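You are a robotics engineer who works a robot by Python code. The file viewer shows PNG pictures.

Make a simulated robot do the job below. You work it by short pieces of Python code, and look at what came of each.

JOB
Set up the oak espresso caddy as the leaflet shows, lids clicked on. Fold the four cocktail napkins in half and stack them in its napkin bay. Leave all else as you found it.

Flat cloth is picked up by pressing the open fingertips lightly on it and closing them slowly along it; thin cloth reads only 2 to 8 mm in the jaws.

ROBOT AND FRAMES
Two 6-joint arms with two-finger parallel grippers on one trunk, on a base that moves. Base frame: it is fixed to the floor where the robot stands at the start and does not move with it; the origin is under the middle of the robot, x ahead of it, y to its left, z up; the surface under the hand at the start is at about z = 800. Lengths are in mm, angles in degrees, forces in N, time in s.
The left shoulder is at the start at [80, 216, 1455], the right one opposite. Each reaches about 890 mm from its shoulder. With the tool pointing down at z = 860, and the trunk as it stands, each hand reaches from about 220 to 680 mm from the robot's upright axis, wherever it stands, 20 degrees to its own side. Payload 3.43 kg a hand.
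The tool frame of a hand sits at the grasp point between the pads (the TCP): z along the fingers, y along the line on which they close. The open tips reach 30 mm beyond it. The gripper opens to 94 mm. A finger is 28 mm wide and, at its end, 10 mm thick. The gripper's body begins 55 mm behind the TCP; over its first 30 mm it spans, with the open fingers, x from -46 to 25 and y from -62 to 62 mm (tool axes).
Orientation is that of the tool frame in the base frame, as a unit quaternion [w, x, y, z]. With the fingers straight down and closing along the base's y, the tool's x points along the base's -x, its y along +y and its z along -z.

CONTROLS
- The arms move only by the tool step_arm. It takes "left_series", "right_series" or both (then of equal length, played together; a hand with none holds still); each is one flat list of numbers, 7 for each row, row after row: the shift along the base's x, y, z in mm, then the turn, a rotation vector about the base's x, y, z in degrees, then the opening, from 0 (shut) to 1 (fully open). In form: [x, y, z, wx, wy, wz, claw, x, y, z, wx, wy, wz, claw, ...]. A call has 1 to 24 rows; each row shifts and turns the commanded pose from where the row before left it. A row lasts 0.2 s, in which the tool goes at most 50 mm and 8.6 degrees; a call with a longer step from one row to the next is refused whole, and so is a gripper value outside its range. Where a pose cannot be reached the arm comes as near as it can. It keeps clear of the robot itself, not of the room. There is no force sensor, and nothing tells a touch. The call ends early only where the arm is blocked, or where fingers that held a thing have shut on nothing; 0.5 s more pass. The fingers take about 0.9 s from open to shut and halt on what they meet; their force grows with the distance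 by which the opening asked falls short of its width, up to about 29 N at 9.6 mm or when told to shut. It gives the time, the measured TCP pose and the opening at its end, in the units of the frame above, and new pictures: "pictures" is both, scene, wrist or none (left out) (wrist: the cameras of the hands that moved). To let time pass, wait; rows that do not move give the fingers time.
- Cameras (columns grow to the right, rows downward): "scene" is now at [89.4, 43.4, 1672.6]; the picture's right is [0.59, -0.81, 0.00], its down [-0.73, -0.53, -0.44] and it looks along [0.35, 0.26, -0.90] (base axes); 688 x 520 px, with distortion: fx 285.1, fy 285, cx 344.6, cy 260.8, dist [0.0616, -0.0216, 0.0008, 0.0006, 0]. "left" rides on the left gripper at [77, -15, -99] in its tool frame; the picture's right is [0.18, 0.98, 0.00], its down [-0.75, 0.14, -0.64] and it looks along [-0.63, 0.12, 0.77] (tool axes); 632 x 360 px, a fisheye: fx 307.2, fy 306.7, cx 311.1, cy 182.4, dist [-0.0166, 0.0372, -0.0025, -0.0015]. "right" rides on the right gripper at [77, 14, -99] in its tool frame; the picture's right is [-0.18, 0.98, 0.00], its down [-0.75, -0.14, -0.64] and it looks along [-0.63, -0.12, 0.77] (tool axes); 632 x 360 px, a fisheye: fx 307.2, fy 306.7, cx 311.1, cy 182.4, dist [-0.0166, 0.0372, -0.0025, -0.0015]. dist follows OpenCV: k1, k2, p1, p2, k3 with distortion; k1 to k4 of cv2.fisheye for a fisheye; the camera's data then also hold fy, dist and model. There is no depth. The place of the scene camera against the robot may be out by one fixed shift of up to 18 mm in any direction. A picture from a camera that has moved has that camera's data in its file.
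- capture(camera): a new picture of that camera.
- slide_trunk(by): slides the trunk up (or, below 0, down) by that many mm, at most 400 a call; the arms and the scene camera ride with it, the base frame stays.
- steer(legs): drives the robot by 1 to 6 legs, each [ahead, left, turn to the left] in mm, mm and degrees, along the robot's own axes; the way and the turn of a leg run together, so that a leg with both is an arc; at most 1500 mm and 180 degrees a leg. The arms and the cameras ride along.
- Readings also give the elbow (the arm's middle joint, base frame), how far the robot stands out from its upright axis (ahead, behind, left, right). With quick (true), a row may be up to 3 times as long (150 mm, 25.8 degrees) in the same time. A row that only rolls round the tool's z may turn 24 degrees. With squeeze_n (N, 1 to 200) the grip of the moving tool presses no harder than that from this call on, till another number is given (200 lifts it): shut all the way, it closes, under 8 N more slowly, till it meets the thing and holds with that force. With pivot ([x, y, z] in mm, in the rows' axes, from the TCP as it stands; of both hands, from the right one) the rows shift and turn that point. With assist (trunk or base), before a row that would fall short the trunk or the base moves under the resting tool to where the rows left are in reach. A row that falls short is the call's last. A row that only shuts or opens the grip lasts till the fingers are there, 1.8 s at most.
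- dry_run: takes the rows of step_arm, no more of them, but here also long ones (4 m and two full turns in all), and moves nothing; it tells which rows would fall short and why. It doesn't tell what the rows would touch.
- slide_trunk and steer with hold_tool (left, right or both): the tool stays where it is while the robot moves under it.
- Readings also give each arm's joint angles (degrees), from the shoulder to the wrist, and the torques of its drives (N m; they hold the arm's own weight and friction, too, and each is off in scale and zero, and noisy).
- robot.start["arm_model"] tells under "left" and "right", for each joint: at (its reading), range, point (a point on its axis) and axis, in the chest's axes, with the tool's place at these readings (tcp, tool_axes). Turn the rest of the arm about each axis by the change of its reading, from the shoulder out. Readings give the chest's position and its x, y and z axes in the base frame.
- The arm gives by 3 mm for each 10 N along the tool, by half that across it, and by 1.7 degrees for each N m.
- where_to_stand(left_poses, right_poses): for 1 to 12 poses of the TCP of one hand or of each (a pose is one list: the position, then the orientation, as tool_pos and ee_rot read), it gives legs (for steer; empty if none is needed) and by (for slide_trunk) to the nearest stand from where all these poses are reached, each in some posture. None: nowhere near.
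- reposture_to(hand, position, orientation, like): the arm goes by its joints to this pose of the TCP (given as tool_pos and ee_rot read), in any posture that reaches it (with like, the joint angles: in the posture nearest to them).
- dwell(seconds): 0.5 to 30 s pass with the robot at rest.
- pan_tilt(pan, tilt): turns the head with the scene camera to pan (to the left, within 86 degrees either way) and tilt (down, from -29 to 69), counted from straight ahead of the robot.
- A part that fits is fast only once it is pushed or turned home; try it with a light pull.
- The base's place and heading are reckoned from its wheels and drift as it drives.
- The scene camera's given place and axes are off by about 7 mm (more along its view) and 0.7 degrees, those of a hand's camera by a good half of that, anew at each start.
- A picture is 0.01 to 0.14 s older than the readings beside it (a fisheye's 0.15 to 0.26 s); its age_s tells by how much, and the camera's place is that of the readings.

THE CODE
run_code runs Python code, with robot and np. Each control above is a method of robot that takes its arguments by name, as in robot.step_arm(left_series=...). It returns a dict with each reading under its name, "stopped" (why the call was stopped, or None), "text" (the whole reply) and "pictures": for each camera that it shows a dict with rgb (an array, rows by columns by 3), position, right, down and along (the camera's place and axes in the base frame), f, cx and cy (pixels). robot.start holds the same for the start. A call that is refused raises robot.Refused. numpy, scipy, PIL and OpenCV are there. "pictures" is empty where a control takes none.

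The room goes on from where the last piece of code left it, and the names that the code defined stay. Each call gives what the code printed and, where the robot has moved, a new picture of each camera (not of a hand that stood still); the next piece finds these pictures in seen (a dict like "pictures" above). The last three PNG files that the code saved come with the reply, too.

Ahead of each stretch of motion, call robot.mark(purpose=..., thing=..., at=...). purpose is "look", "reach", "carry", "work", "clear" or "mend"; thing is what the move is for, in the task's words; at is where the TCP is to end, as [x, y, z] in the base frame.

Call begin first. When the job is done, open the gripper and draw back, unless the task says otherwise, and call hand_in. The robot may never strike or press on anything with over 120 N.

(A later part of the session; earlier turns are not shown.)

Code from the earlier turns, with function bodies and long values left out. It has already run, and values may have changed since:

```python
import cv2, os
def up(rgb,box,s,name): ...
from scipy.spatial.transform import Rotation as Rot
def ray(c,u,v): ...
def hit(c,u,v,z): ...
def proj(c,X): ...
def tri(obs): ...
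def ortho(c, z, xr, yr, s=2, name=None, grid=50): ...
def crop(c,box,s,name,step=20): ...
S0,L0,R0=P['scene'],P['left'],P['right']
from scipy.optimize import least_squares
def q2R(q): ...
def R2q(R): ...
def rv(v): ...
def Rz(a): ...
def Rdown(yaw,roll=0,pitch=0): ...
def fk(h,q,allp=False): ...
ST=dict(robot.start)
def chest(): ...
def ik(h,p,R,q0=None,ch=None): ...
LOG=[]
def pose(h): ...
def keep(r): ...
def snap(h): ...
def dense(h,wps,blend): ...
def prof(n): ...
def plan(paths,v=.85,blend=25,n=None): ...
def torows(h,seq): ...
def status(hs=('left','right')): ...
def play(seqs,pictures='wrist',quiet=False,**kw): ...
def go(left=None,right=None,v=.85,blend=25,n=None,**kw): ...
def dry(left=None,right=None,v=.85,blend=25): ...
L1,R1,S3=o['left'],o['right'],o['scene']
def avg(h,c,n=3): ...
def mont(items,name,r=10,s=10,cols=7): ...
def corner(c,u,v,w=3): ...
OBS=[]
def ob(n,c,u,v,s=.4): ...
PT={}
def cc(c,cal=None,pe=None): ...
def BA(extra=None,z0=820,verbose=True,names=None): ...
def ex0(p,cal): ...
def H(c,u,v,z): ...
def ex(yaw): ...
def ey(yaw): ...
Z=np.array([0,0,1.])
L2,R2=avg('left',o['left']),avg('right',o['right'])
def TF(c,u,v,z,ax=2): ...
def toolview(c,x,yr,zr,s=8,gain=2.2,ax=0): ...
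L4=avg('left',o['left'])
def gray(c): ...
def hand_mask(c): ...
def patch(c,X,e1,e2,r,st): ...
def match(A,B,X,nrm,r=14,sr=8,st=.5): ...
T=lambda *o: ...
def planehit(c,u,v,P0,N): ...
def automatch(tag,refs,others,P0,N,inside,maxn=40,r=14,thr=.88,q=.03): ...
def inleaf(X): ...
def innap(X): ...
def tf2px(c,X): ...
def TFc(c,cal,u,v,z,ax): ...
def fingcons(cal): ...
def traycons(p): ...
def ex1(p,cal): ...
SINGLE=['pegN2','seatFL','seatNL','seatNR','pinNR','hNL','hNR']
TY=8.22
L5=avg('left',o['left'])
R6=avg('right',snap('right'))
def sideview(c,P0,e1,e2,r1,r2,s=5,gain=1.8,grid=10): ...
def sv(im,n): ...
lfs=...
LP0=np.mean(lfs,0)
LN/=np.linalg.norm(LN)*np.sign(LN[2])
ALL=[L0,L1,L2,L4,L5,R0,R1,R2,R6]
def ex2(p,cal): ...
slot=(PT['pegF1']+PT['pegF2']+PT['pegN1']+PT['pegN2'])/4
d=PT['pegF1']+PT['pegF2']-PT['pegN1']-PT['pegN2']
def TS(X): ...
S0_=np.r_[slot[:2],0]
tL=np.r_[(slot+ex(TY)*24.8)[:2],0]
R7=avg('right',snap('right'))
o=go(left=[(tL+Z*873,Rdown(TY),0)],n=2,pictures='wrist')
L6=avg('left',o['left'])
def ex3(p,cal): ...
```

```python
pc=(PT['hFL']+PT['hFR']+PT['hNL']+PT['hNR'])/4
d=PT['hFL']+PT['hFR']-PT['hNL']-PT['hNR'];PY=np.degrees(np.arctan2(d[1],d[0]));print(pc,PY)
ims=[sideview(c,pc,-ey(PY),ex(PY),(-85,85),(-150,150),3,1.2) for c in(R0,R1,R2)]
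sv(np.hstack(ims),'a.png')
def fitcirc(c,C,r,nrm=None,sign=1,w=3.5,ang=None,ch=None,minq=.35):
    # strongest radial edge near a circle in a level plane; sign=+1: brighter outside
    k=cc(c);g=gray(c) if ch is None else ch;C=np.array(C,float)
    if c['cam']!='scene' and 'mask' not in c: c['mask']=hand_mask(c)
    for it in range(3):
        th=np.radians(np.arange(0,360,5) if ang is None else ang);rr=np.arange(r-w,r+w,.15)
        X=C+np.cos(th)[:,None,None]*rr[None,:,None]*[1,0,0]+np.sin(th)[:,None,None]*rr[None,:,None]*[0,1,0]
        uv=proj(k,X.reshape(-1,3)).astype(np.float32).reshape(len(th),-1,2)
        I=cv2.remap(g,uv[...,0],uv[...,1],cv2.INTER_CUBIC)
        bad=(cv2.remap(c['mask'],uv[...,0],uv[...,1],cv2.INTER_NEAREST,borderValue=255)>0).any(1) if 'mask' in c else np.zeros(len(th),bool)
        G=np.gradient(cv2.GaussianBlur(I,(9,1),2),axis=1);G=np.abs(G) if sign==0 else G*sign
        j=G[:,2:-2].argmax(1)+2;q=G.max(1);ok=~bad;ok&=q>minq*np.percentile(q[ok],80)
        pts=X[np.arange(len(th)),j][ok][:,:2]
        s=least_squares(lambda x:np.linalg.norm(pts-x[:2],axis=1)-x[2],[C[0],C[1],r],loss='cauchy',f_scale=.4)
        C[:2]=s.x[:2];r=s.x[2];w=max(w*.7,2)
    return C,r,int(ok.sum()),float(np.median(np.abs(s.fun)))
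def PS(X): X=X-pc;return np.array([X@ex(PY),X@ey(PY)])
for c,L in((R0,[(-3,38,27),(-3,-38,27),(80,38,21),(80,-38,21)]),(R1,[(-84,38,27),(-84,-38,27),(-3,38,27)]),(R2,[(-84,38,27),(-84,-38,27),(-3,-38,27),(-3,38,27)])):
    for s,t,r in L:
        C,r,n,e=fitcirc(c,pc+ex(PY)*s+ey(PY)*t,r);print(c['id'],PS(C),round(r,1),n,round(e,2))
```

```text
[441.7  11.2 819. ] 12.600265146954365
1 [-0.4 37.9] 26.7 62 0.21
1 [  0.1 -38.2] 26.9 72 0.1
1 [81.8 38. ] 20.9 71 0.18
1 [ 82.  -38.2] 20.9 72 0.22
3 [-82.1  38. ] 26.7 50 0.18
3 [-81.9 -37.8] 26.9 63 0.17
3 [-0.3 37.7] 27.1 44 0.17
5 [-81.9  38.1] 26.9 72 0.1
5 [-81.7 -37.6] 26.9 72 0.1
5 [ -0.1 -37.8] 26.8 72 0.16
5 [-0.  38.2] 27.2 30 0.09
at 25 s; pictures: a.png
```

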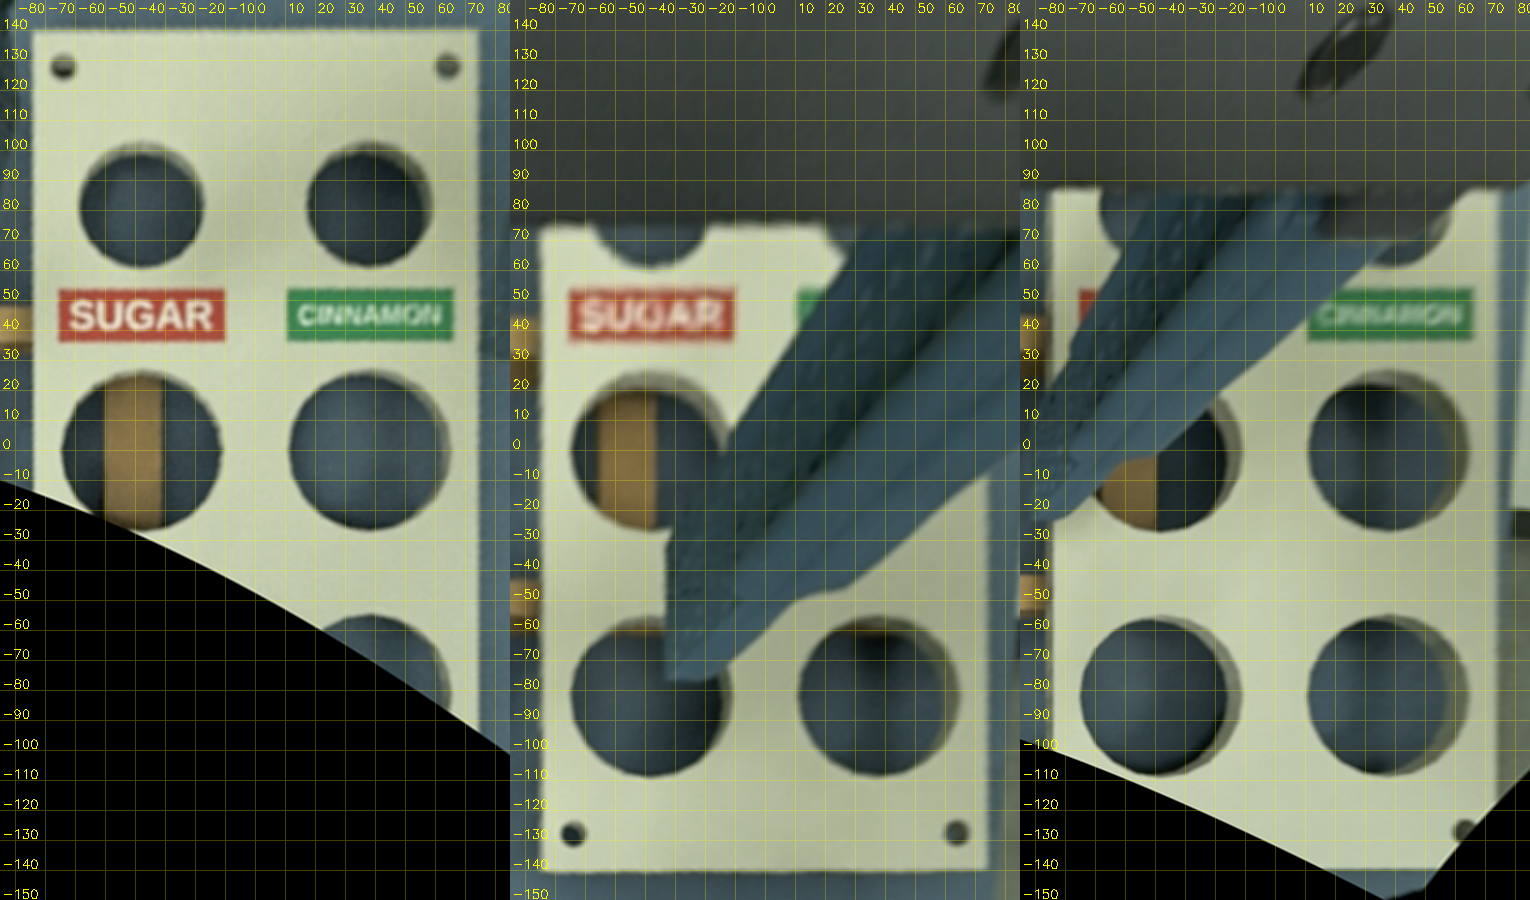

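```python
print(ik('right',(380,-220,950),Rdown(0)))
robot.mark(purpose="clear",thing="divider",at=[tL[0],tL[1],930])
go(left=[(tL+Z*880,None,0)],n=1,pictures=None,quiet=True)
go(left=[(None,None,.3)],n=1,pictures=None,quiet=True)
robot.mark(purpose="reach",thing="rack plate",at=[pc[0],pc[1],836])
o=go(left=[(tL+Z*935,None,.3),((435,130,930),Rdown(12),.385),((pc[0],pc[1],872),Rdown(PY),.385)],right=[((400,180,975),Rdown(15,40),.82),((380,-220,950),Rdown(0),.82)],blend=35,pictures='both')
L7=avg('left',o['left']);L7['gap']=ST['left_finger_gap']
for s,t,r in [(-3,38,27),(-3,-38,27),(82,38,21),(82,-38,21)]:
    try:
        C,r,n,e=fitcirc(L7,pc+ex(PY)*s+ey(PY)*t,r);print(PS(C),round(r,1),n,round(e,2))
    except Exception as e: print(e)
sv(sideview(L7,pc,-ey(PY),ex(PY),(-85,85),(-80,150),4,1.2),'a.png')
```

```text
(array([   0.5,   -7.7,    0. ,  115.8,   -0.1, -108.2,   -0.6]), 0.0)
left [440.8  10.5 872.3] err [-0.9 -0.7  0.3] rot err [0.3 0.2 0.1] gap 36.3 q [-29.7, 9.7, 0.0, 82.2, -0.2, -92.1, 42.5]
right [ 379.  -220.5  950.4] err [-1.  -0.5  0.4] rot err [ 0. -0.  0.] gap 77.5 q [1.0, -8.1, 0.0, 116.4, 0.0, -108.3, -0.9]
[-1.1 38. ] 27.0 50 0.12
[ -0.3 -37.6] 26.9 52 0.09
[80.4 38.7] 20.9 15 0.09
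index -1 is out of bounds for axis 0 with size 0
at 29 s; pictures: scene, right, left, a.png
```

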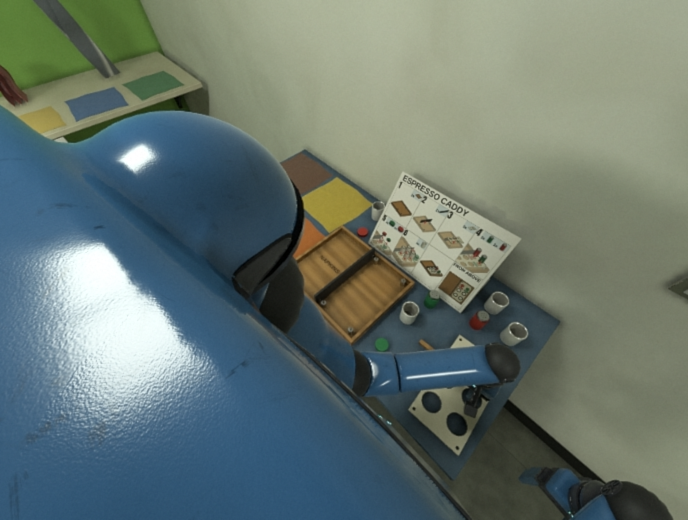

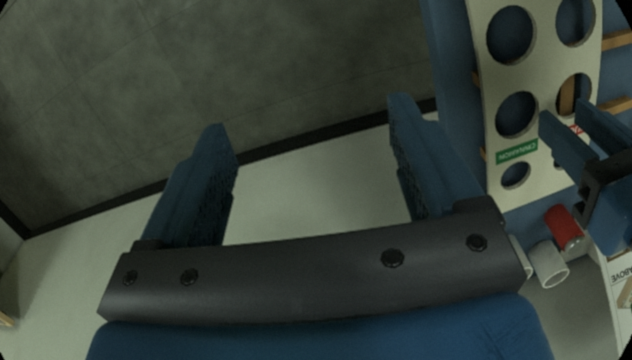

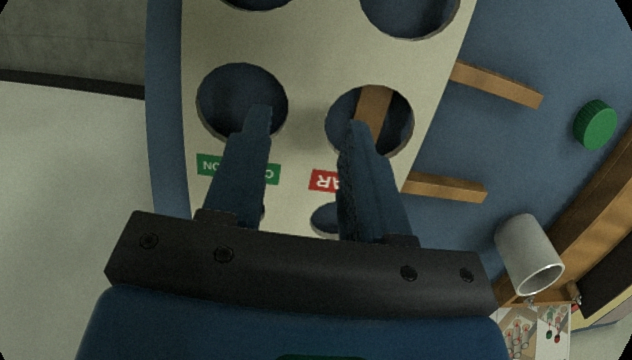

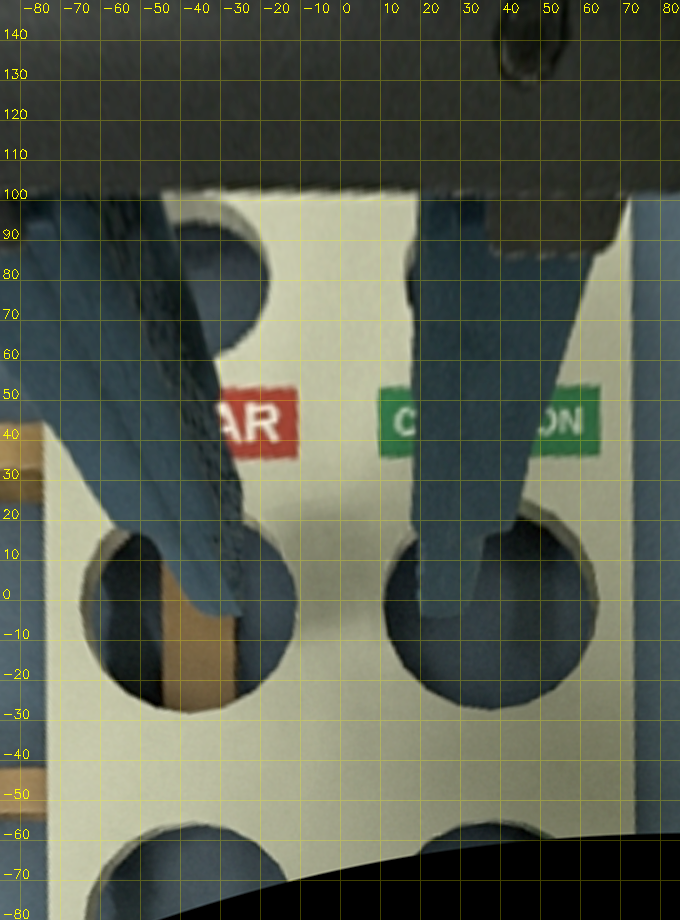

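```python
gp=pc-ex(PY)*0.3+ey(PY)*.2;gp[2]=837.5
go(left=[(gp+[.5,.4,0],Rdown(PY+.1),.385)],n=5,pictures=None)
o=go(left=[(None,None,0)],n=1,pictures='wrist');print(ST['left_joint torques'])
L8=avg('left',o['left']);L8['gap']=ST['left_finger_gap']
```

```text
left [441.7  11.  838. ] err [-0.2 -0.7  0.5] rot err [0.3 0.2 0. ] gap 36.3 q [-29.6, 10.5, 0.0, 74.9, -0.2, -85.6, 42.4]
left [441.1  11.4 838. ] err [-0.8 -0.3  0.5] rot err [0.2 0.  0. ] gap 20.6 q [-29.6, 10.4, 0.0, 75.0, -0.1, -85.6, 42.3]
[-0.18, 10.8, 0.21, 7.14, 0.19, -0.09, -0.08]
at 32 s; pictures: scene, left
```

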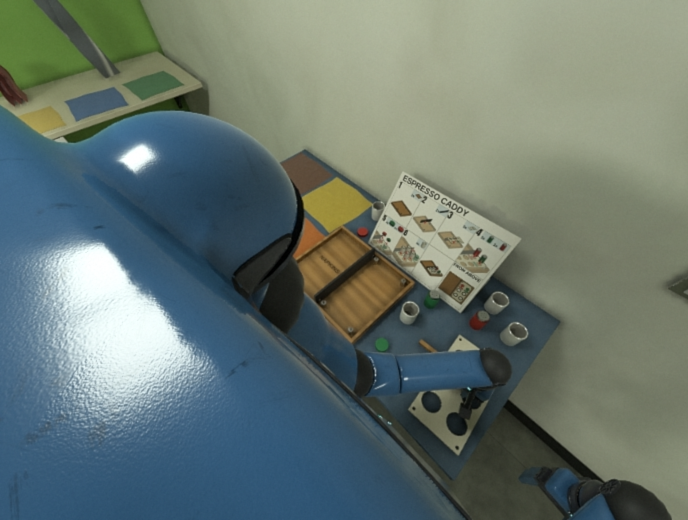

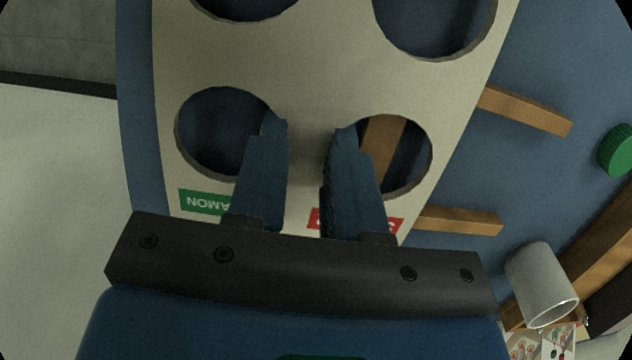

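```python
def plate_model():
    P_=[];N_=[]
    for s,t,r in[(0,38,26.9),(0,-38,26.9),(-82,38,26.9),(-82,-38,26.9),(82,38,20.9),(82,-38,20.9)]:
        for a in np.radians(np.arange(0,360,6)):
            d=np.array([np.cos(a),np.sin(a),0]);P_.append(np.array([s,t,0])+d*r);N_.append(-d)
    for s in np.arange(-136,137,4):
        for sg in(1,-1): P_.append([s,sg*74.4,0]);N_.append([0,sg,0])
    for t in np.arange(-70,71,4):
        for sg in(1,-1): P_.append([sg*140,t,0]);N_.append([sg,0,0])
    for t0,t1 in((10.6,66),(-66,-10.6)):
        for t in np.arange(t0+2,t1-1,3):
            P_.append([36.5,t,0]);N_.append([1,0,0]);P_.append([53.8,t,0]);N_.append([-1,0,0])
    return np.array(P_,float),np.array(N_,float)
PM,PN=plate_model()
def fitplate(cs,p0,R0_,free=(0,1,2,3,4,5),ws=(5,3,2,1.5),show=None):
    p,R=np.array(p0,float),R0_.copy()
    for w in ws:
        data=[]
        for c in cs:
            k=cc(c)
            if 'mask' not in c: c['mask']=hand_mask(c)
            X=PM@R.T+p;N=PN@R.T;rr=np.arange(-w,w+.01,.1)
            uv=proj(k,(X[:,None]+N[:,None]*rr[None,:,None]).reshape(-1,3)).astype(np.float32).reshape(len(X),-1,2)
            I=cv2.remap(gray(c),uv[...,0],uv[...,1],cv2.INTER_CUBIC)
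            bad=(cv2.remap(c['mask'],uv[...,0],uv[...,1],cv2.INTER_NEAREST,borderValue=255)>0).any(1)
            facing=np.einsum('ij,ij->i',k['position']-X,N)/np.linalg.norm(k['position']-X,axis=1)
            lab=np.abs(PM[:,0]-45)<9.5;lab&=np.abs(PN[:,0])==1
            G=-np.gradient(cv2.GaussianBlur(I,(9,1),2),axis=1);j=G[:,1:-1].argmax(1)+1;q=G.max(1)
            ok=~bad&((facing<0.02)|lab)
            if ok.sum()<5: continue
            ok&=q>.3*np.percentile(q[ok],80)
            px=uv[np.arange(len(X)),j];nn=uv[:,-1]-uv[:,0]
            tt=proj(k,X+np.cross(R[:,2],N))-proj(k,X);nn=np.stack([tt[:,1],-tt[:,0]],1);nn/=np.linalg.norm(nn,axis=1)[:,None]
            data.append((k,PM[ok],px[ok],nn[ok]))
        def f(y):
            x=np.zeros(6);x[list(free)]=y;Rn=R@rv(x[3:]);pn=p+x[:3]
            return np.concatenate([np.einsum('ij,ij->i',proj(k,M@Rn.T+pn)-px,nn) for k,M,px,nn in data])
        s=least_squares(f,np.zeros(len(free)),loss='cauchy',f_scale=.5);x=np.zeros(6);x[list(free)]=s.x;p=p+x[:3];R=R@rv(x[3:])
    if show:
        c=cs[0];im=cv2.resize(c['rgb'],None,fx=2.5,fy=2.5,interpolation=cv2.INTER_CUBIC)
        for u,v in proj(cc(c),PM@R.T+p): cv2.circle(im,(int((u+.5)*2.5),int((v+.5)*2.5)),1,(255,0,255),-1)
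        sv(im,show)
    return p,R,len(s.fun),float(np.median(np.abs(s.fun)))
def eul(R): return np.degrees(Rot.from_matrix(R).as_euler('xyz'))
with np.printoptions(precision=2):
    for cs in([R0,R1,R2],[L7],[L8]):
        p,R,n,e=fitplate(cs,pc,Rz(PY));print(p,eul(R),n,round(e,2))
rc=(PT['seatFL']+PT['seatFR']+PT['seatNL']+PT['seatNR'])/4;print(rc)
robot.mark(purpose="carry",thing="rack plate",at=[rc[0],rc[1],864])
o=go(left=[((gp[0],gp[1],915),None,0),((415,300,918),Rdown(TY),0),((rc[0],rc[1],890),Rdown(TY),0)],v=.7,blend=35,pictures='both')
L9=avg('left',o['left']);L9['gap']=ST['left_finger_gap']
with np.printoptions(precision=2):
    p,R,n,e=fitplate([L9],L9['tp']-Z*19,Rz(TY),show='a.png');print(p,eul(R),n,round(e,2))
```

```text
[441.88  11.03 818.53] [-0.06 -0.18 12.66] 559 0.2
[441.68  11.5  817.06] [ 0.27 -0.35 13.1 ] 144 0.18
[441.94  12.   817.85] [ 0.07 -0.38 12.63] 112 0.19
[405.8 400.  838.7]
left [405.1 400.1 890.4] err [-0.7  0.1  0.4] rot err [0.2 0.4 0.3] gap 20.6 q [29.4, 2.8, 0.0, 94.0, -0.3, -97.0, -21.0]
[405.92 400.52 870.29] [ 0.08 -0.12  8.35] 112 0.19
at 35 s; pictures: scene, left, a.png
```

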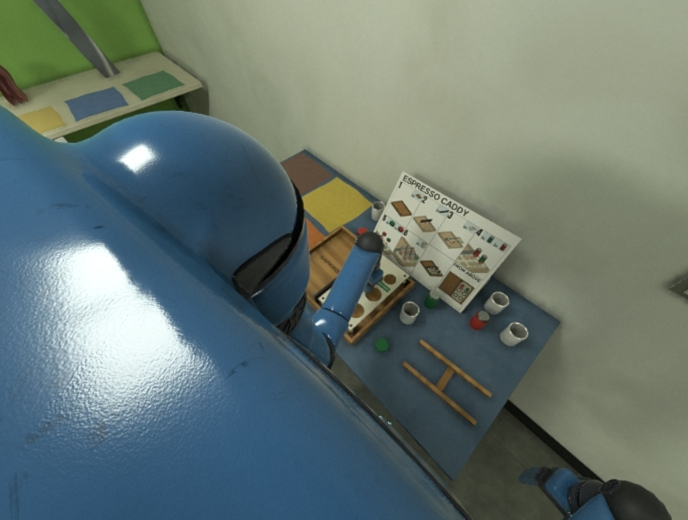

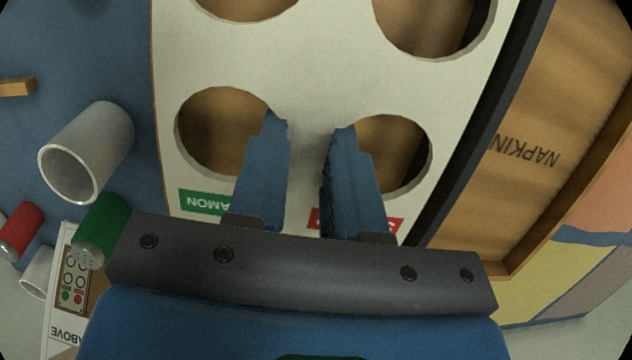

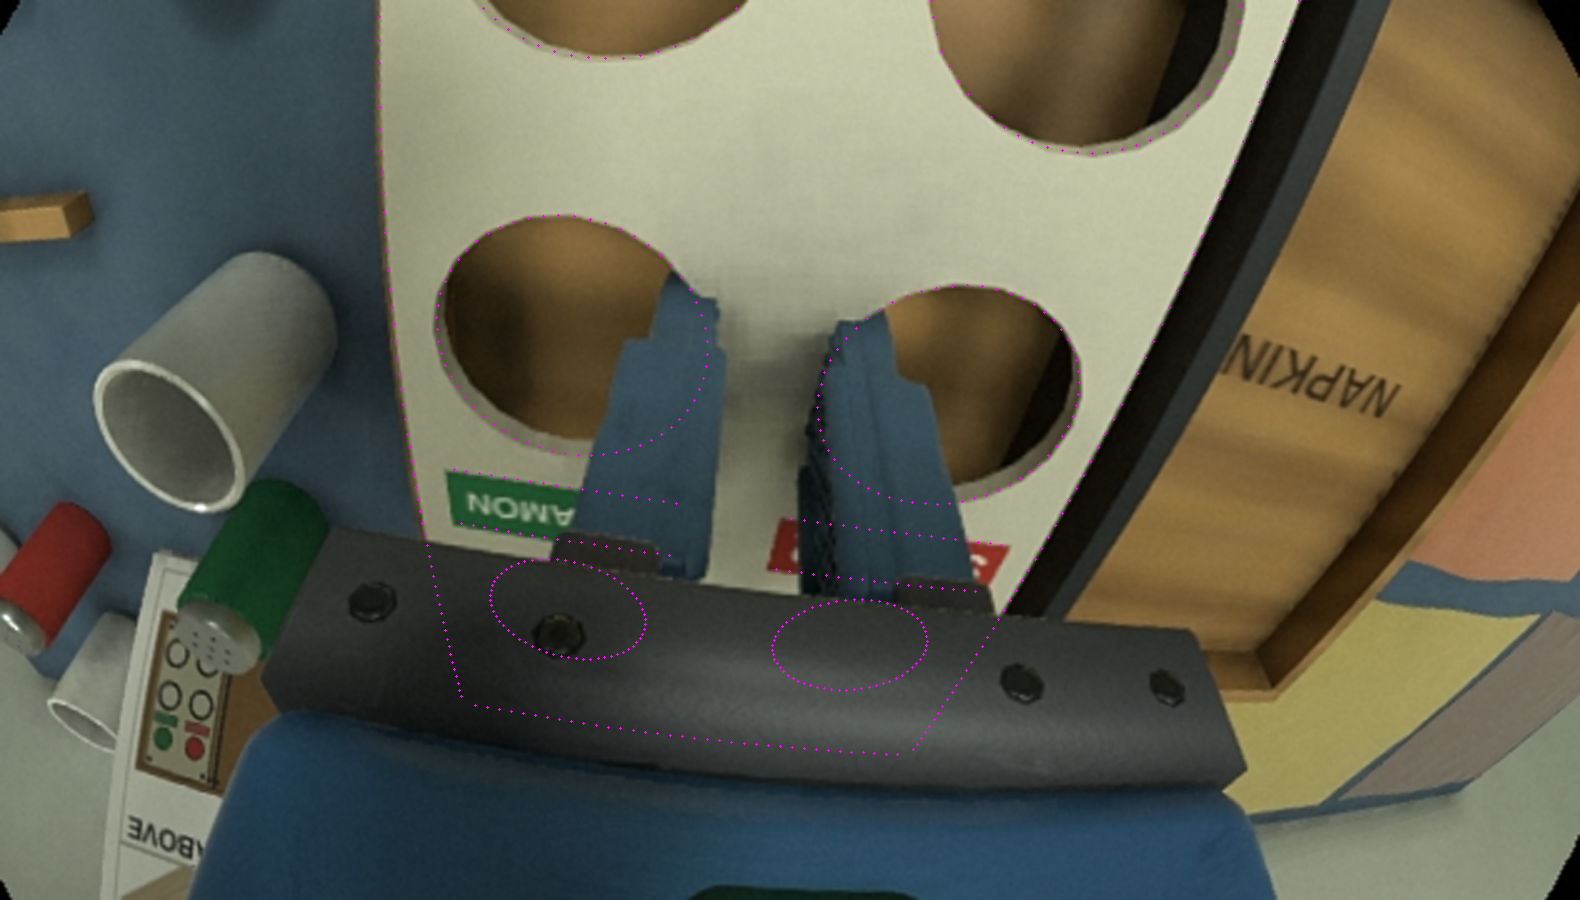

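```python
tp=np.array([rc[0]+.1,rc[1]-.4,0])
robot.mark(purpose="work",thing="rack plate",at=[tp[0],tp[1],864])
go(left=[(tp+Z*871,Rdown(TY-.1),0)],n=5,pictures=None);print(ST['left_joint torques'])
if abs(pose('left')[0][2]-871)<1.5:
    o=go(left=[(tp+Z*861,None,0)],n=3,pictures='wrist');print(ST['left_joint torques'])
L10=avg('left',snap('left'));L10['gap']=ST['left_finger_gap']
with np.printoptions(precision=2):
    p,R,n,e=fitplate([L10],L10['tp']-Z*20,Rz(TY));print(p,eul(R),n,round(e,2))
```

```text
left [405.8 399.7 871.4] err [-0.1  0.1  0.4] rot err [0.2 0.4 0.4] gap 20.6 q [29.3, 2.9, 0.0, 90.4, -0.3, -93.6, -20.9]
[-0.52, 9.86, 0.36, 7.65, 0.17, -0.01, -0.08]
left [405.7 399.6 863.9] err [-0.2 -0.   2.9] rot err [0.2 0.1 0.3] gap 20.6 q [29.3, 2.9, 0.0, 89.0, -0.2, -92.0, -21.0]
[-0.81, 7.64, 0.54, 6.47, 0.17, -0.11, 0.02]
[406.61 399.99 843.94] [ 0.16 -0.35  8.2 ] 113 0.19
at 37 s; pictures: scene, left
```

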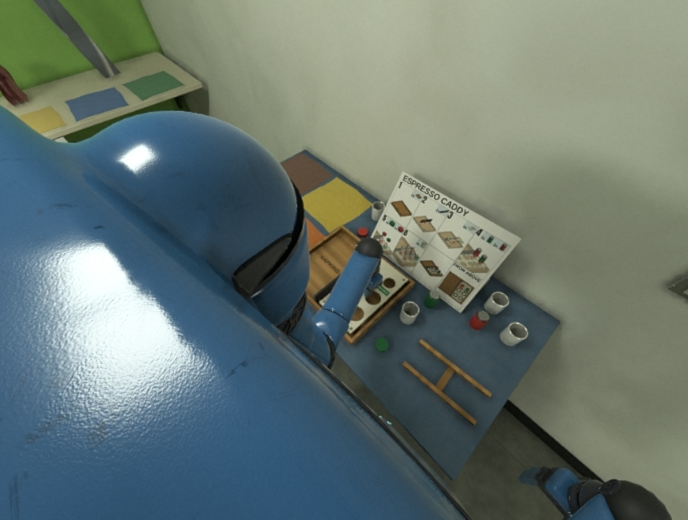

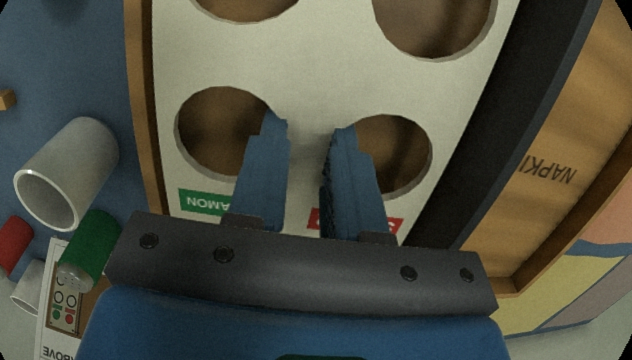

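```python
def circ(C,r,n=48):
    a=np.linspace(0,2*np.pi,n,endpoint=False);return np.array(C,float)+r*np.stack([np.cos(a),np.sin(a),0*a],1)
def overlay(cs,circles,name,half=45,s=5):
    T_=[]
    for c in cs:
        k=cc(c);uv=np.vstack([proj(k,circ(C,r)) for C,r in circles]);m=(uv.min(0)+uv.max(0))/2;h=max((uv.max(0)-uv.min(0)).max()/2+8,20);sc=200/h
        M=np.array([[1/sc,0,m[0]-h],[0,1/sc,m[1]-h]])
        t=cv2.warpAffine(np.ascontiguousarray(c['rgb']),M,(400,400),flags=cv2.INTER_CUBIC|cv2.WARP_INVERSE_MAP)
        t=(np.clip(t/255.*1.3,0,1)**.85*255).astype(np.uint8)
        for u,v in (uv-m+h)*sc: cv2.circle(t,(int(round(u)),int(round(v))),1,(255,0,255),-1)
        cv2.putText(t,str(c.get('id','')),(3,14),0,.5,(255,255,0),1);T_.append(t)
    im=np.hstack(T_)
    if name: sv(im,name)
    return im
rt=T((L0,30.5,174),(L1,31.5,231),(L2,145,92.5));print('red top',rt)
for c in(L0,R0,L2,L9,L7): print('cupA',fitcirc(c,(476,258,866),25,sign=0,w=5))
G=PT['gtop'];RT=rt[0]
cyl=lambda p,L:[((p[0],p[1],z),r) for z,r in L]
SH=[(800,18),(860,18),(870,16)]
sv(np.vstack([overlay([L0,R0,L9,L4],cyl(G,SH),None),overlay([L0,L1,L2,L9],cyl(RT,SH),None)]),'a.png')
```

```text
red top (array([637.4, 111.3, 872.3]), [array([-0.1,  0.5]), array([0.6, 1.1]), array([ 0.5, -1.5])])
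cupA (array([475.5, 253.7, 866. ]), np.float64(26.095780841909555), 67, 0.15864754324432084)
cupA (array([476.2, 257.2, 866. ]), np.float64(24.766961819798798), 70, 0.43782456744798814)
cupA (array([477.1, 252.2, 866. ]), np.float64(24.83158967979962), 72, 0.46326775117063335)
cupA (array([476.9, 253.5, 866. ]), np.float64(24.715017884889853), 72, 0.25108241297961875)
cupA (array([475.3, 259.7, 866. ]), np.float64(25.06083843575477), 67, 0.44968222413604053)
at 37 s; pictures: a.png
```

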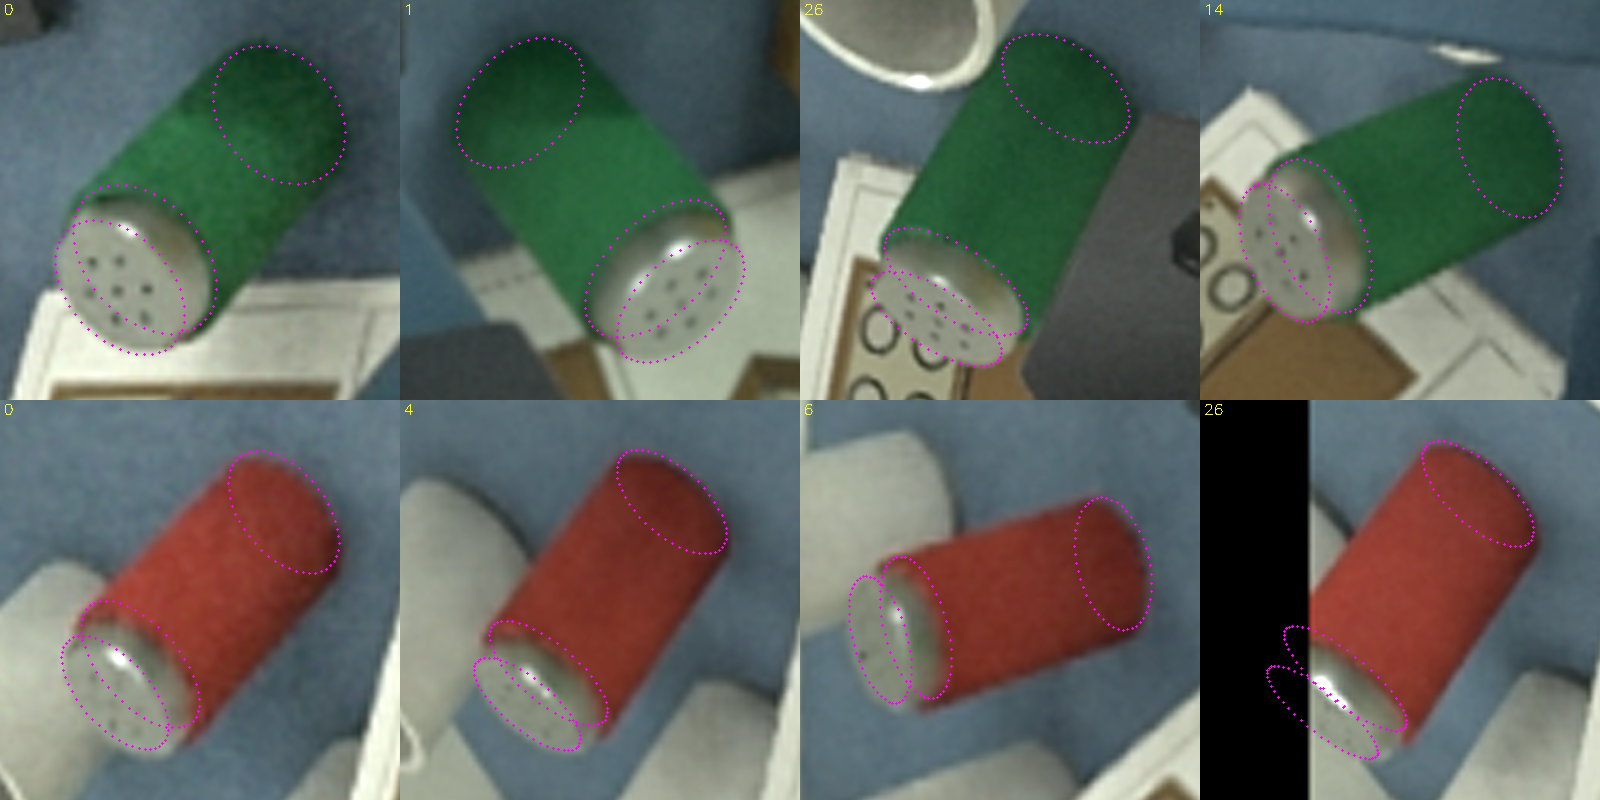

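```python
def fitcyl(cs,xy,r,z0,z1,top=None,ws=(7,4,2.5,2),fitr=False,bottom=True,zs=None):
    x=np.array([xy[0],xy[1],r],float)
    def model(k,x):
        C=np.array([x[0],x[1],0]);r=x[2];d=k['position'][:2]-x[:2];D=np.linalg.norm(d);a0=np.arctan2(d[1],d[0]);da=np.arccos(min(r/D,1))
        P_=[];N_=[];T_=[]
        rad=lambda a:np.array([np.cos(a),np.sin(a),0])
        for a in(a0+da,a0-da):
            for z in np.linspace(*(zs or (z0+3,z1-3)),14): P_.append(C+rad(a)*r+Z*z);N_.append(rad(a));T_.append(Z)
        if bottom:
            for a in a0+np.linspace(-1,1,16)*1.15: P_.append(C+rad(a)*r+Z*z0);N_.append(rad(a));T_.append(rad(a+np.pi/2))
        if top is not None:
            for a in a0+np.pi+np.linspace(-1,1,16)*1.2: P_.append(C+rad(a)*(r+top[1])+Z*top[0]);N_.append(rad(a));T_.append(rad(a+np.pi/2))
        return np.array(P_),np.array(N_),np.array(T_)
    for w in ws:
        data=[]
        for c in cs:
            k=cc(c)
            if c['cam']!='scene' and 'mask' not in c: c['mask']=hand_mask(c)
            X,N,Tn=model(k,x);rr=np.arange(-w,w+.01,.1)
            uv=proj(k,(X[:,None]+N[:,None]*rr[None,:,None]).reshape(-1,3)).astype(np.float32).reshape(len(X),-1,2)
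            I=cv2.remap(c['rgb'].astype(np.float32),uv[...,0],uv[...,1],cv2.INTER_CUBIC)
            bad=(cv2.remap(c['mask'],uv[...,0],uv[...,1],cv2.INTER_NEAREST,borderValue=255)>0).any(1) if 'mask' in c else np.zeros(len(X),bool)
            G=np.linalg.norm(np.gradient(cv2.GaussianBlur(I,(11,1),2.5),axis=1),axis=2);j=G[:,1:-1].argmax(1)+1
            ok=~bad
            px=uv[np.arange(len(X)),j];tt=proj(k,X+Tn)-proj(k,X);nn=np.stack([tt[:,1],-tt[:,0]],1);nn/=np.linalg.norm(nn,axis=1)[:,None]
            data.append((k,ok,px,nn))
        def f(y):
            xx=np.r_[y,x[2]] if not fitr else y
            return np.concatenate([np.einsum('ij,ij->i',proj(k,model(k,xx)[0])-px,nn)[ok] for k,ok,px,nn in data]+[(xx[:2]-x[:2])*.02])
        s=least_squares(f,x if fitr else x[:2],loss='cauchy',f_scale=.5);x[:len(s.x)]=s.x
    return x,len(s.fun),round(float(np.median(np.abs(s.fun))),2)
R8=avg('right',snap('right'));R8['gap']=77.5
print('green',fitcyl([L0,R0,L9,L4,L10],G,19,800,860,fitr=True))
print('red',fitcyl([L0,L1,L2,L9,R8,R0],(640,112),19,800,860,fitr=True))
print('cupA',fitcyl([L0,R0,L9,L2,L7,L10],(476,255.5),25,800,864,top=(864,0),fitr=True))
cB=T((L1,56,259),(L2,145,131),(R8,556,272));cC=T((L1,6,231),(L2,122,78));print(cB,cC)
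print(hit(S3,499,298.5,864),hit(S3,518,329.5,864),hit(S3,410,308,864),hit(S3,378,206,864),hit(S3,362,231,816),hit(S3,382,344,816),hit(S3,484,315,870))
crop(R8,(480,160,632,320),6,'a.png',10)
```

```text
green (array([573.4, 248.4,  19.8]), 157, 0.28)
red (array([640.6, 110.3,  19.7]), 238, 0.24)
cupA (array([475.5, 254.2,  25.2]), 362, 0.63)
(array([723.7, 118.2, 861.3]), [array([-1.3,  0.7]), array([ 3.5, -1.3]), array([0.6, 2.5])]) (array([657.6,  49.6, 879.6]), [array([-0.7,  0.5]), array([ 0.9, -0. ])])
[727.  141.7 864. ] [687.1  45.4 864. ] [474.5 276.2 864. ] [676.9 686.  864. ] [570.8 648.8 816. ] [344.4 247.9 816. ] [639.2 130.7 870. ]
at 37 s; pictures: a.png
```

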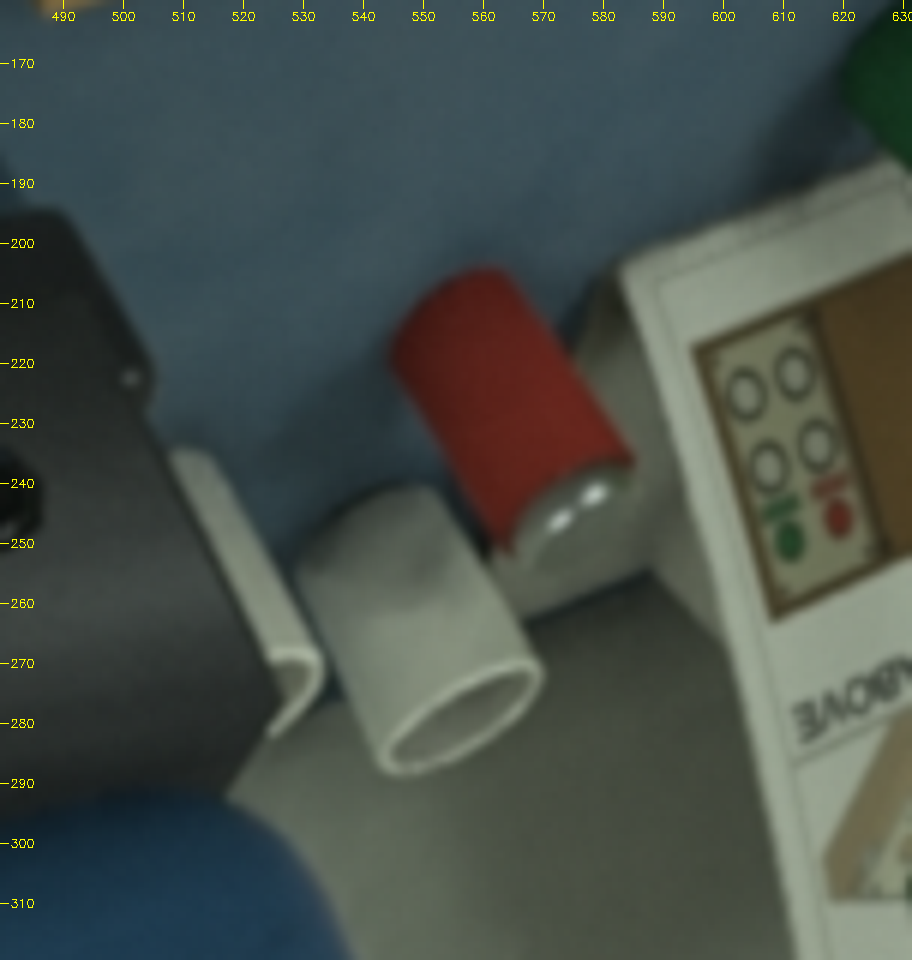

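```python
Rs=Rdown(15,0,-15)
gS=np.array([640.6,110.3,853])-Rs[:,2]*18
print(gS,ik('left',gS,Rs))
robot.mark(purpose="clear",thing="rack plate",at=[tp[0],tp[1],925])
go(left=[(tp+Z*863.5,None,0)],n=1,pictures=None,quiet=True)
go(left=[(None,None,.36)],n=1,pictures=None,quiet=True)
robot.mark(purpose="reach",thing="red sugar shaker",at=list(gS))
o=go(left=[(tp+Z*930,None,.36),(gS+[-25,20,65],Rs,.62),(gS+[-8,0,42],Rs,.62)],blend=35,pictures='both')
L11=avg('left',o['left']);L11['gap']=ST['left_finger_gap']
print(fitcyl([L11],(640.6,110.3),19.6,800,860))
sv(overlay([L11],cyl((640.6,110.3),[(800,19.5),(860,19.5),(870,16.5)]),None),'a.png')
```

```text
[636.1 109.1 870.4] (array([-13.4,  29.9,   0. ,  50.1,  -7.7, -67. ,  30.6]), 0.0)
left [628.  108.9 911.7] err [-0.1 -0.2 -0.7] rot err [0.2 0.3 0.2] gap 57.5 q [-13.7, 26.4, 0.0, 63.6, -7.5, -77.2, 29.7]
(array([640.6, 111.3,  19.6]), 46, 0.28)
at 42 s; pictures: scene, left, a.png
```

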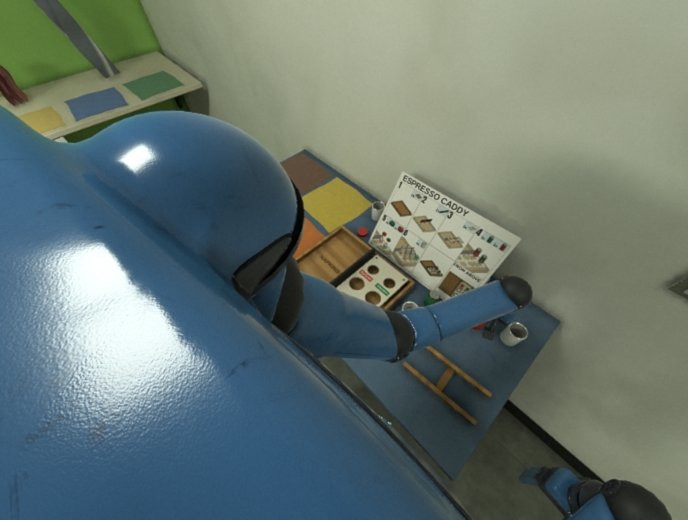

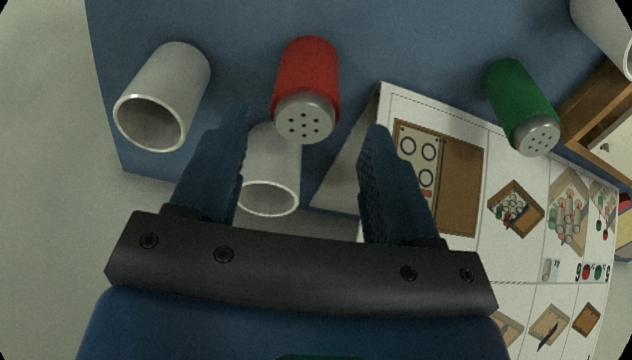

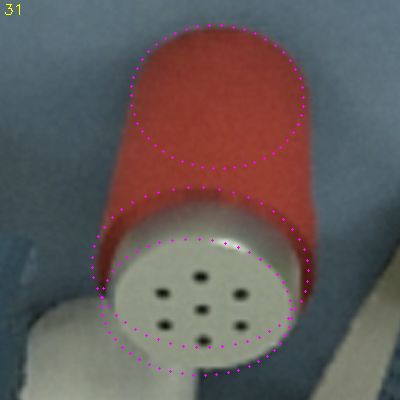

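```python
cB=fitcyl([L11],(728,120),25.2,800,864,top=(864,0))[0];cC=fitcyl([L11],(688,24),25.2,800,864,top=(864,0))[0];print(cB,cC)
sv(np.hstack([overlay([L11,L2],cyl(cB,[(800,25),(864,25)]),None),overlay([L11,L2],cyl(cC,[(800,25),(864,25)]),None)]),'b.png')
gS=np.array([640.6,111.2,853])-Rs[:,2]*18
go(left=[(gS,Rs,.62)],n=4,pictures=None)
o=go(left=[(None,None,0)],n=1,pictures='wrist');L12=o['left'];L12['gap']=ST['left_finger_gap']
print(fitcyl([L12],(640.6,111.3),19.6,800,860,bottom=True))
PC=np.array([406.3,400,844.7]);PYW=8.2
def hole(s,t): return PC+ex(PYW)*s+ey(PYW)*t
hS=hole(82,38);off=gS-np.array([640.6,111.2,800])
pl=np.r_[hS[:2],0]+off*[1,1,0]
robot.mark(purpose="carry",thing="red sugar shaker",at=[pl[0],pl[1],off[2]+812])
o=go(left=[(gS+[-5,0,90],None,0),(pl+Z*958,None,0),(pl+Z*(off[2]+856),None,0)],v=.75,blend=35)
L13=avg('left',o['left']);L13['gap']=ST['left_finger_gap']
```

```text
[733.9 120.4  25.2] [688.5  22.8  25.2]
left [635.8 109.6 870.1] err [-0.3 -0.4 -0.3] rot err [0.2 0.3 0.2] gap 57.5 q [-13.4, 29.9, 0.0, 50.2, -7.8, -67.3, 30.8]
left [635.8 109.5 870.3] err [-0.3 -0.5 -0.1] rot err [0.3 0.3 0.2] gap 38.9 q [-13.4, 30.0, 0.0, 50.0, -7.9, -67.3, 30.9]
(array([640.5, 111. ,  19.6]), 28, 0.19)
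left [477.5 448.4 926.6] err [-0.   0.3  0.2] rot err [0.2 0.3 0.2] gap 38.9 q [32.2, 8.7, 0.0, 92.1, 4.1, -86.5, -16.7]
at 48 s; pictures: scene, left, b.png
```

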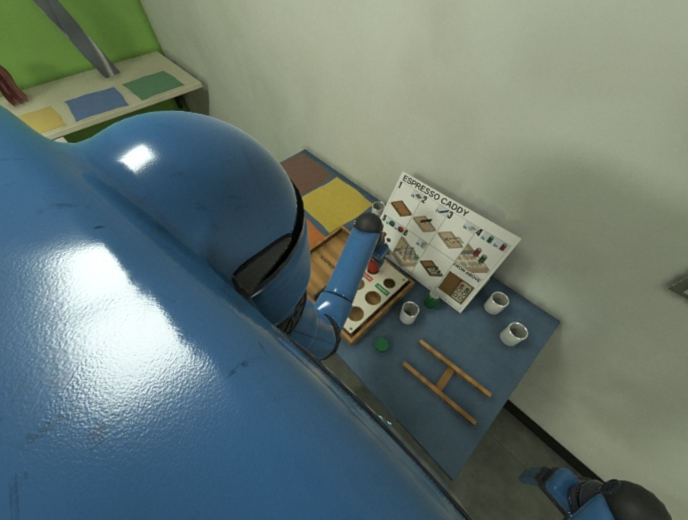

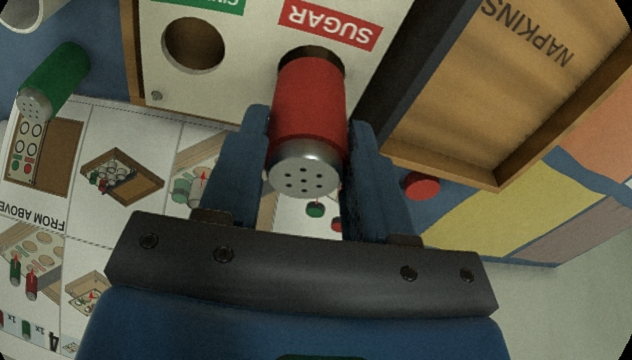

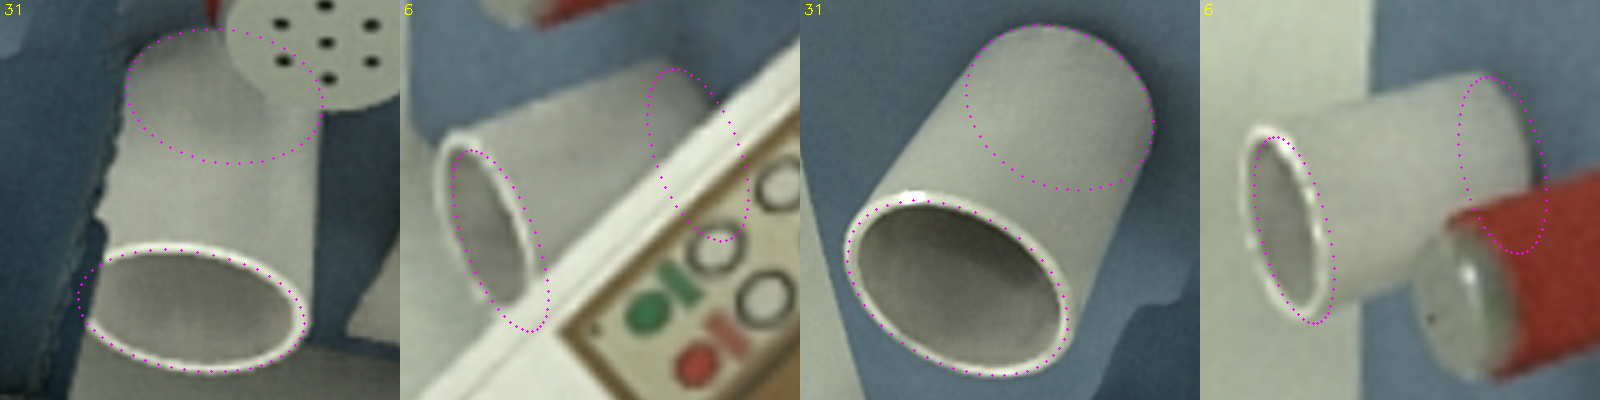

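```python
zb=ST['left_tool_pos'][2]-70.3
print('shaker',fitcyl([L13],hS,19.6,zb,zb+60),'hole',hS)
print('cinn',fitcirc(L13,hole(82,-38),20.9),hole(82,-38))
print('sugar',fitcirc(L13,hS,20.9,ang=np.arange(130,250,3),w=2.5))
L13['xmask']=np.zeros((360,632),np.uint8);L13['xmask'][54:,262:355]=255;L13.pop('mask',None)
with np.printoptions(precision=2):
    p,R,n,e=fitplate([L13],PC,Rz(PYW),free=(0,1,2,5),show='a.png');print(p,eul(R),n,round(e,2))
```

```text
shaker (array([475.4, 446.8,  19.6]), 33, 0.31) hole [482.  449.3 844.7]
cinn (array([493.7, 374.5, 844.7]), np.float64(21.1907694299065), 53, 0.07834793395982231) [492.9 374.1 844.7]
sugar (array([482.7, 449.7, 844.7]), np.float64(21.091923963609357), 40, 0.09249838050861925)
[407.44 400.19 844.15] [0.  0.  8.4] 141 0.31
at 48 s; pictures: a.png
```

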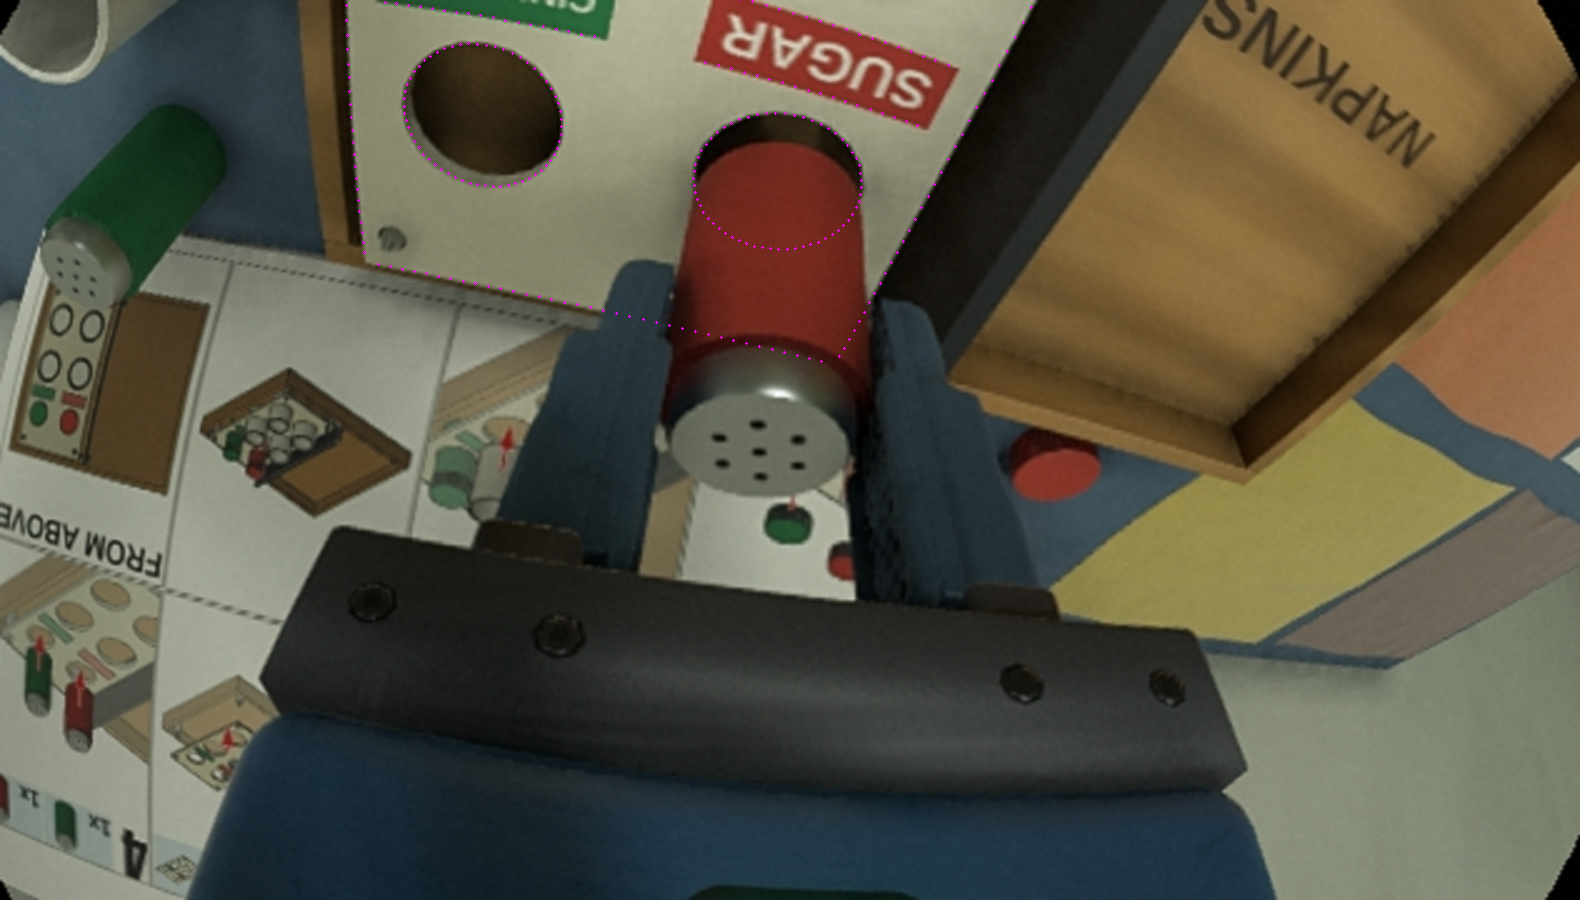

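```python
sv(np.hstack([overlay([L12],cyl((640.5,111),[(800,19.5),(860,19.5),(870,16.5)]),None),overlay([L13],cyl(hS,[(zb,19.5),(zb+60,19.5),(zb+70,16.5)]),None)]),'a.png')
print(fitcyl([L13],hS,19.6,zb,zb+60,ws=(2,1.5,1.5)))
```

```text
(array([482. , 449.3,  19.6]), 2, 0.0)
at 48 s; pictures: a.png
```

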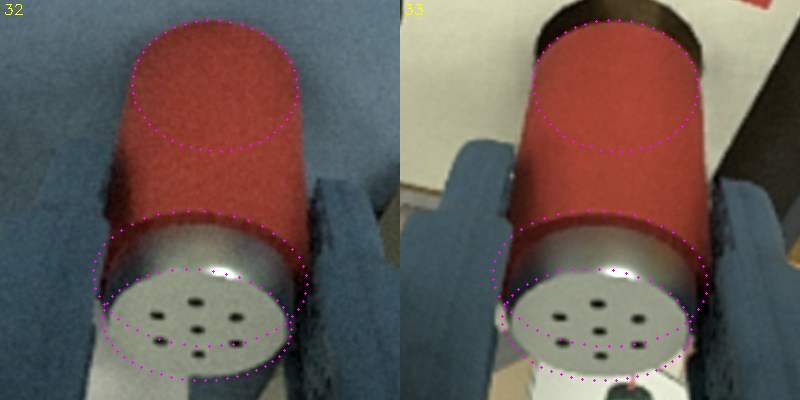

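```python
pl=pl+[.6,.2,0]
go(left=[(pl+Z*881.3,None,0)],n=6,pictures=None);print(ST['left_joint torques'])
ok=ST['left_tool_pos'][2]<884
if ok:
    robot.mark(purpose="clear",thing="red sugar shaker",at=[pl[0],pl[1],935])
    go(left=[(None,None,.56)],n=1,pictures=None,quiet=True)
    gG=np.array([573.4,248.6,853])-Rs[:,2]*18
    robot.mark(purpose="reach",thing="green cinnamon shaker",at=list(gG))
    o=go(left=[(pl+Z*935,None,.56),(gG+[-15,25,62],Rs,.6),(gG+[-6,0,42],Rs,.6)],blend=30)
    L14=avg('left',o['left']);L14['gap']=ST['left_finger_gap']
    print(fitcyl([L14],(573.4,248.6),19.6,800,860,ws=(4,2.5,2)))
```

```text
left [478.6 448.3 882.1] err [ 0.5 -0.   0.8] rot err [0.3 0.2 0.2] gap 38.9 q [32.1, 8.8, 0.0, 83.8, 4.1, -78.3, -17.2]
[-0.29, 9.93, 0.2, 7.29, 0.13, -0.02, -0.04]
left [562.6 247.3 912.4] err [-0.3 -0.1  0. ] rot err [0.4 0.2 0.4] gap 55.9 q [2.1, 12.1, 0.0, 84.9, -3.8, -82.6, 13.1]
(array([573.7, 246.8,  19.6]), 46, 0.36)
at 53 s; pictures: scene, left
```

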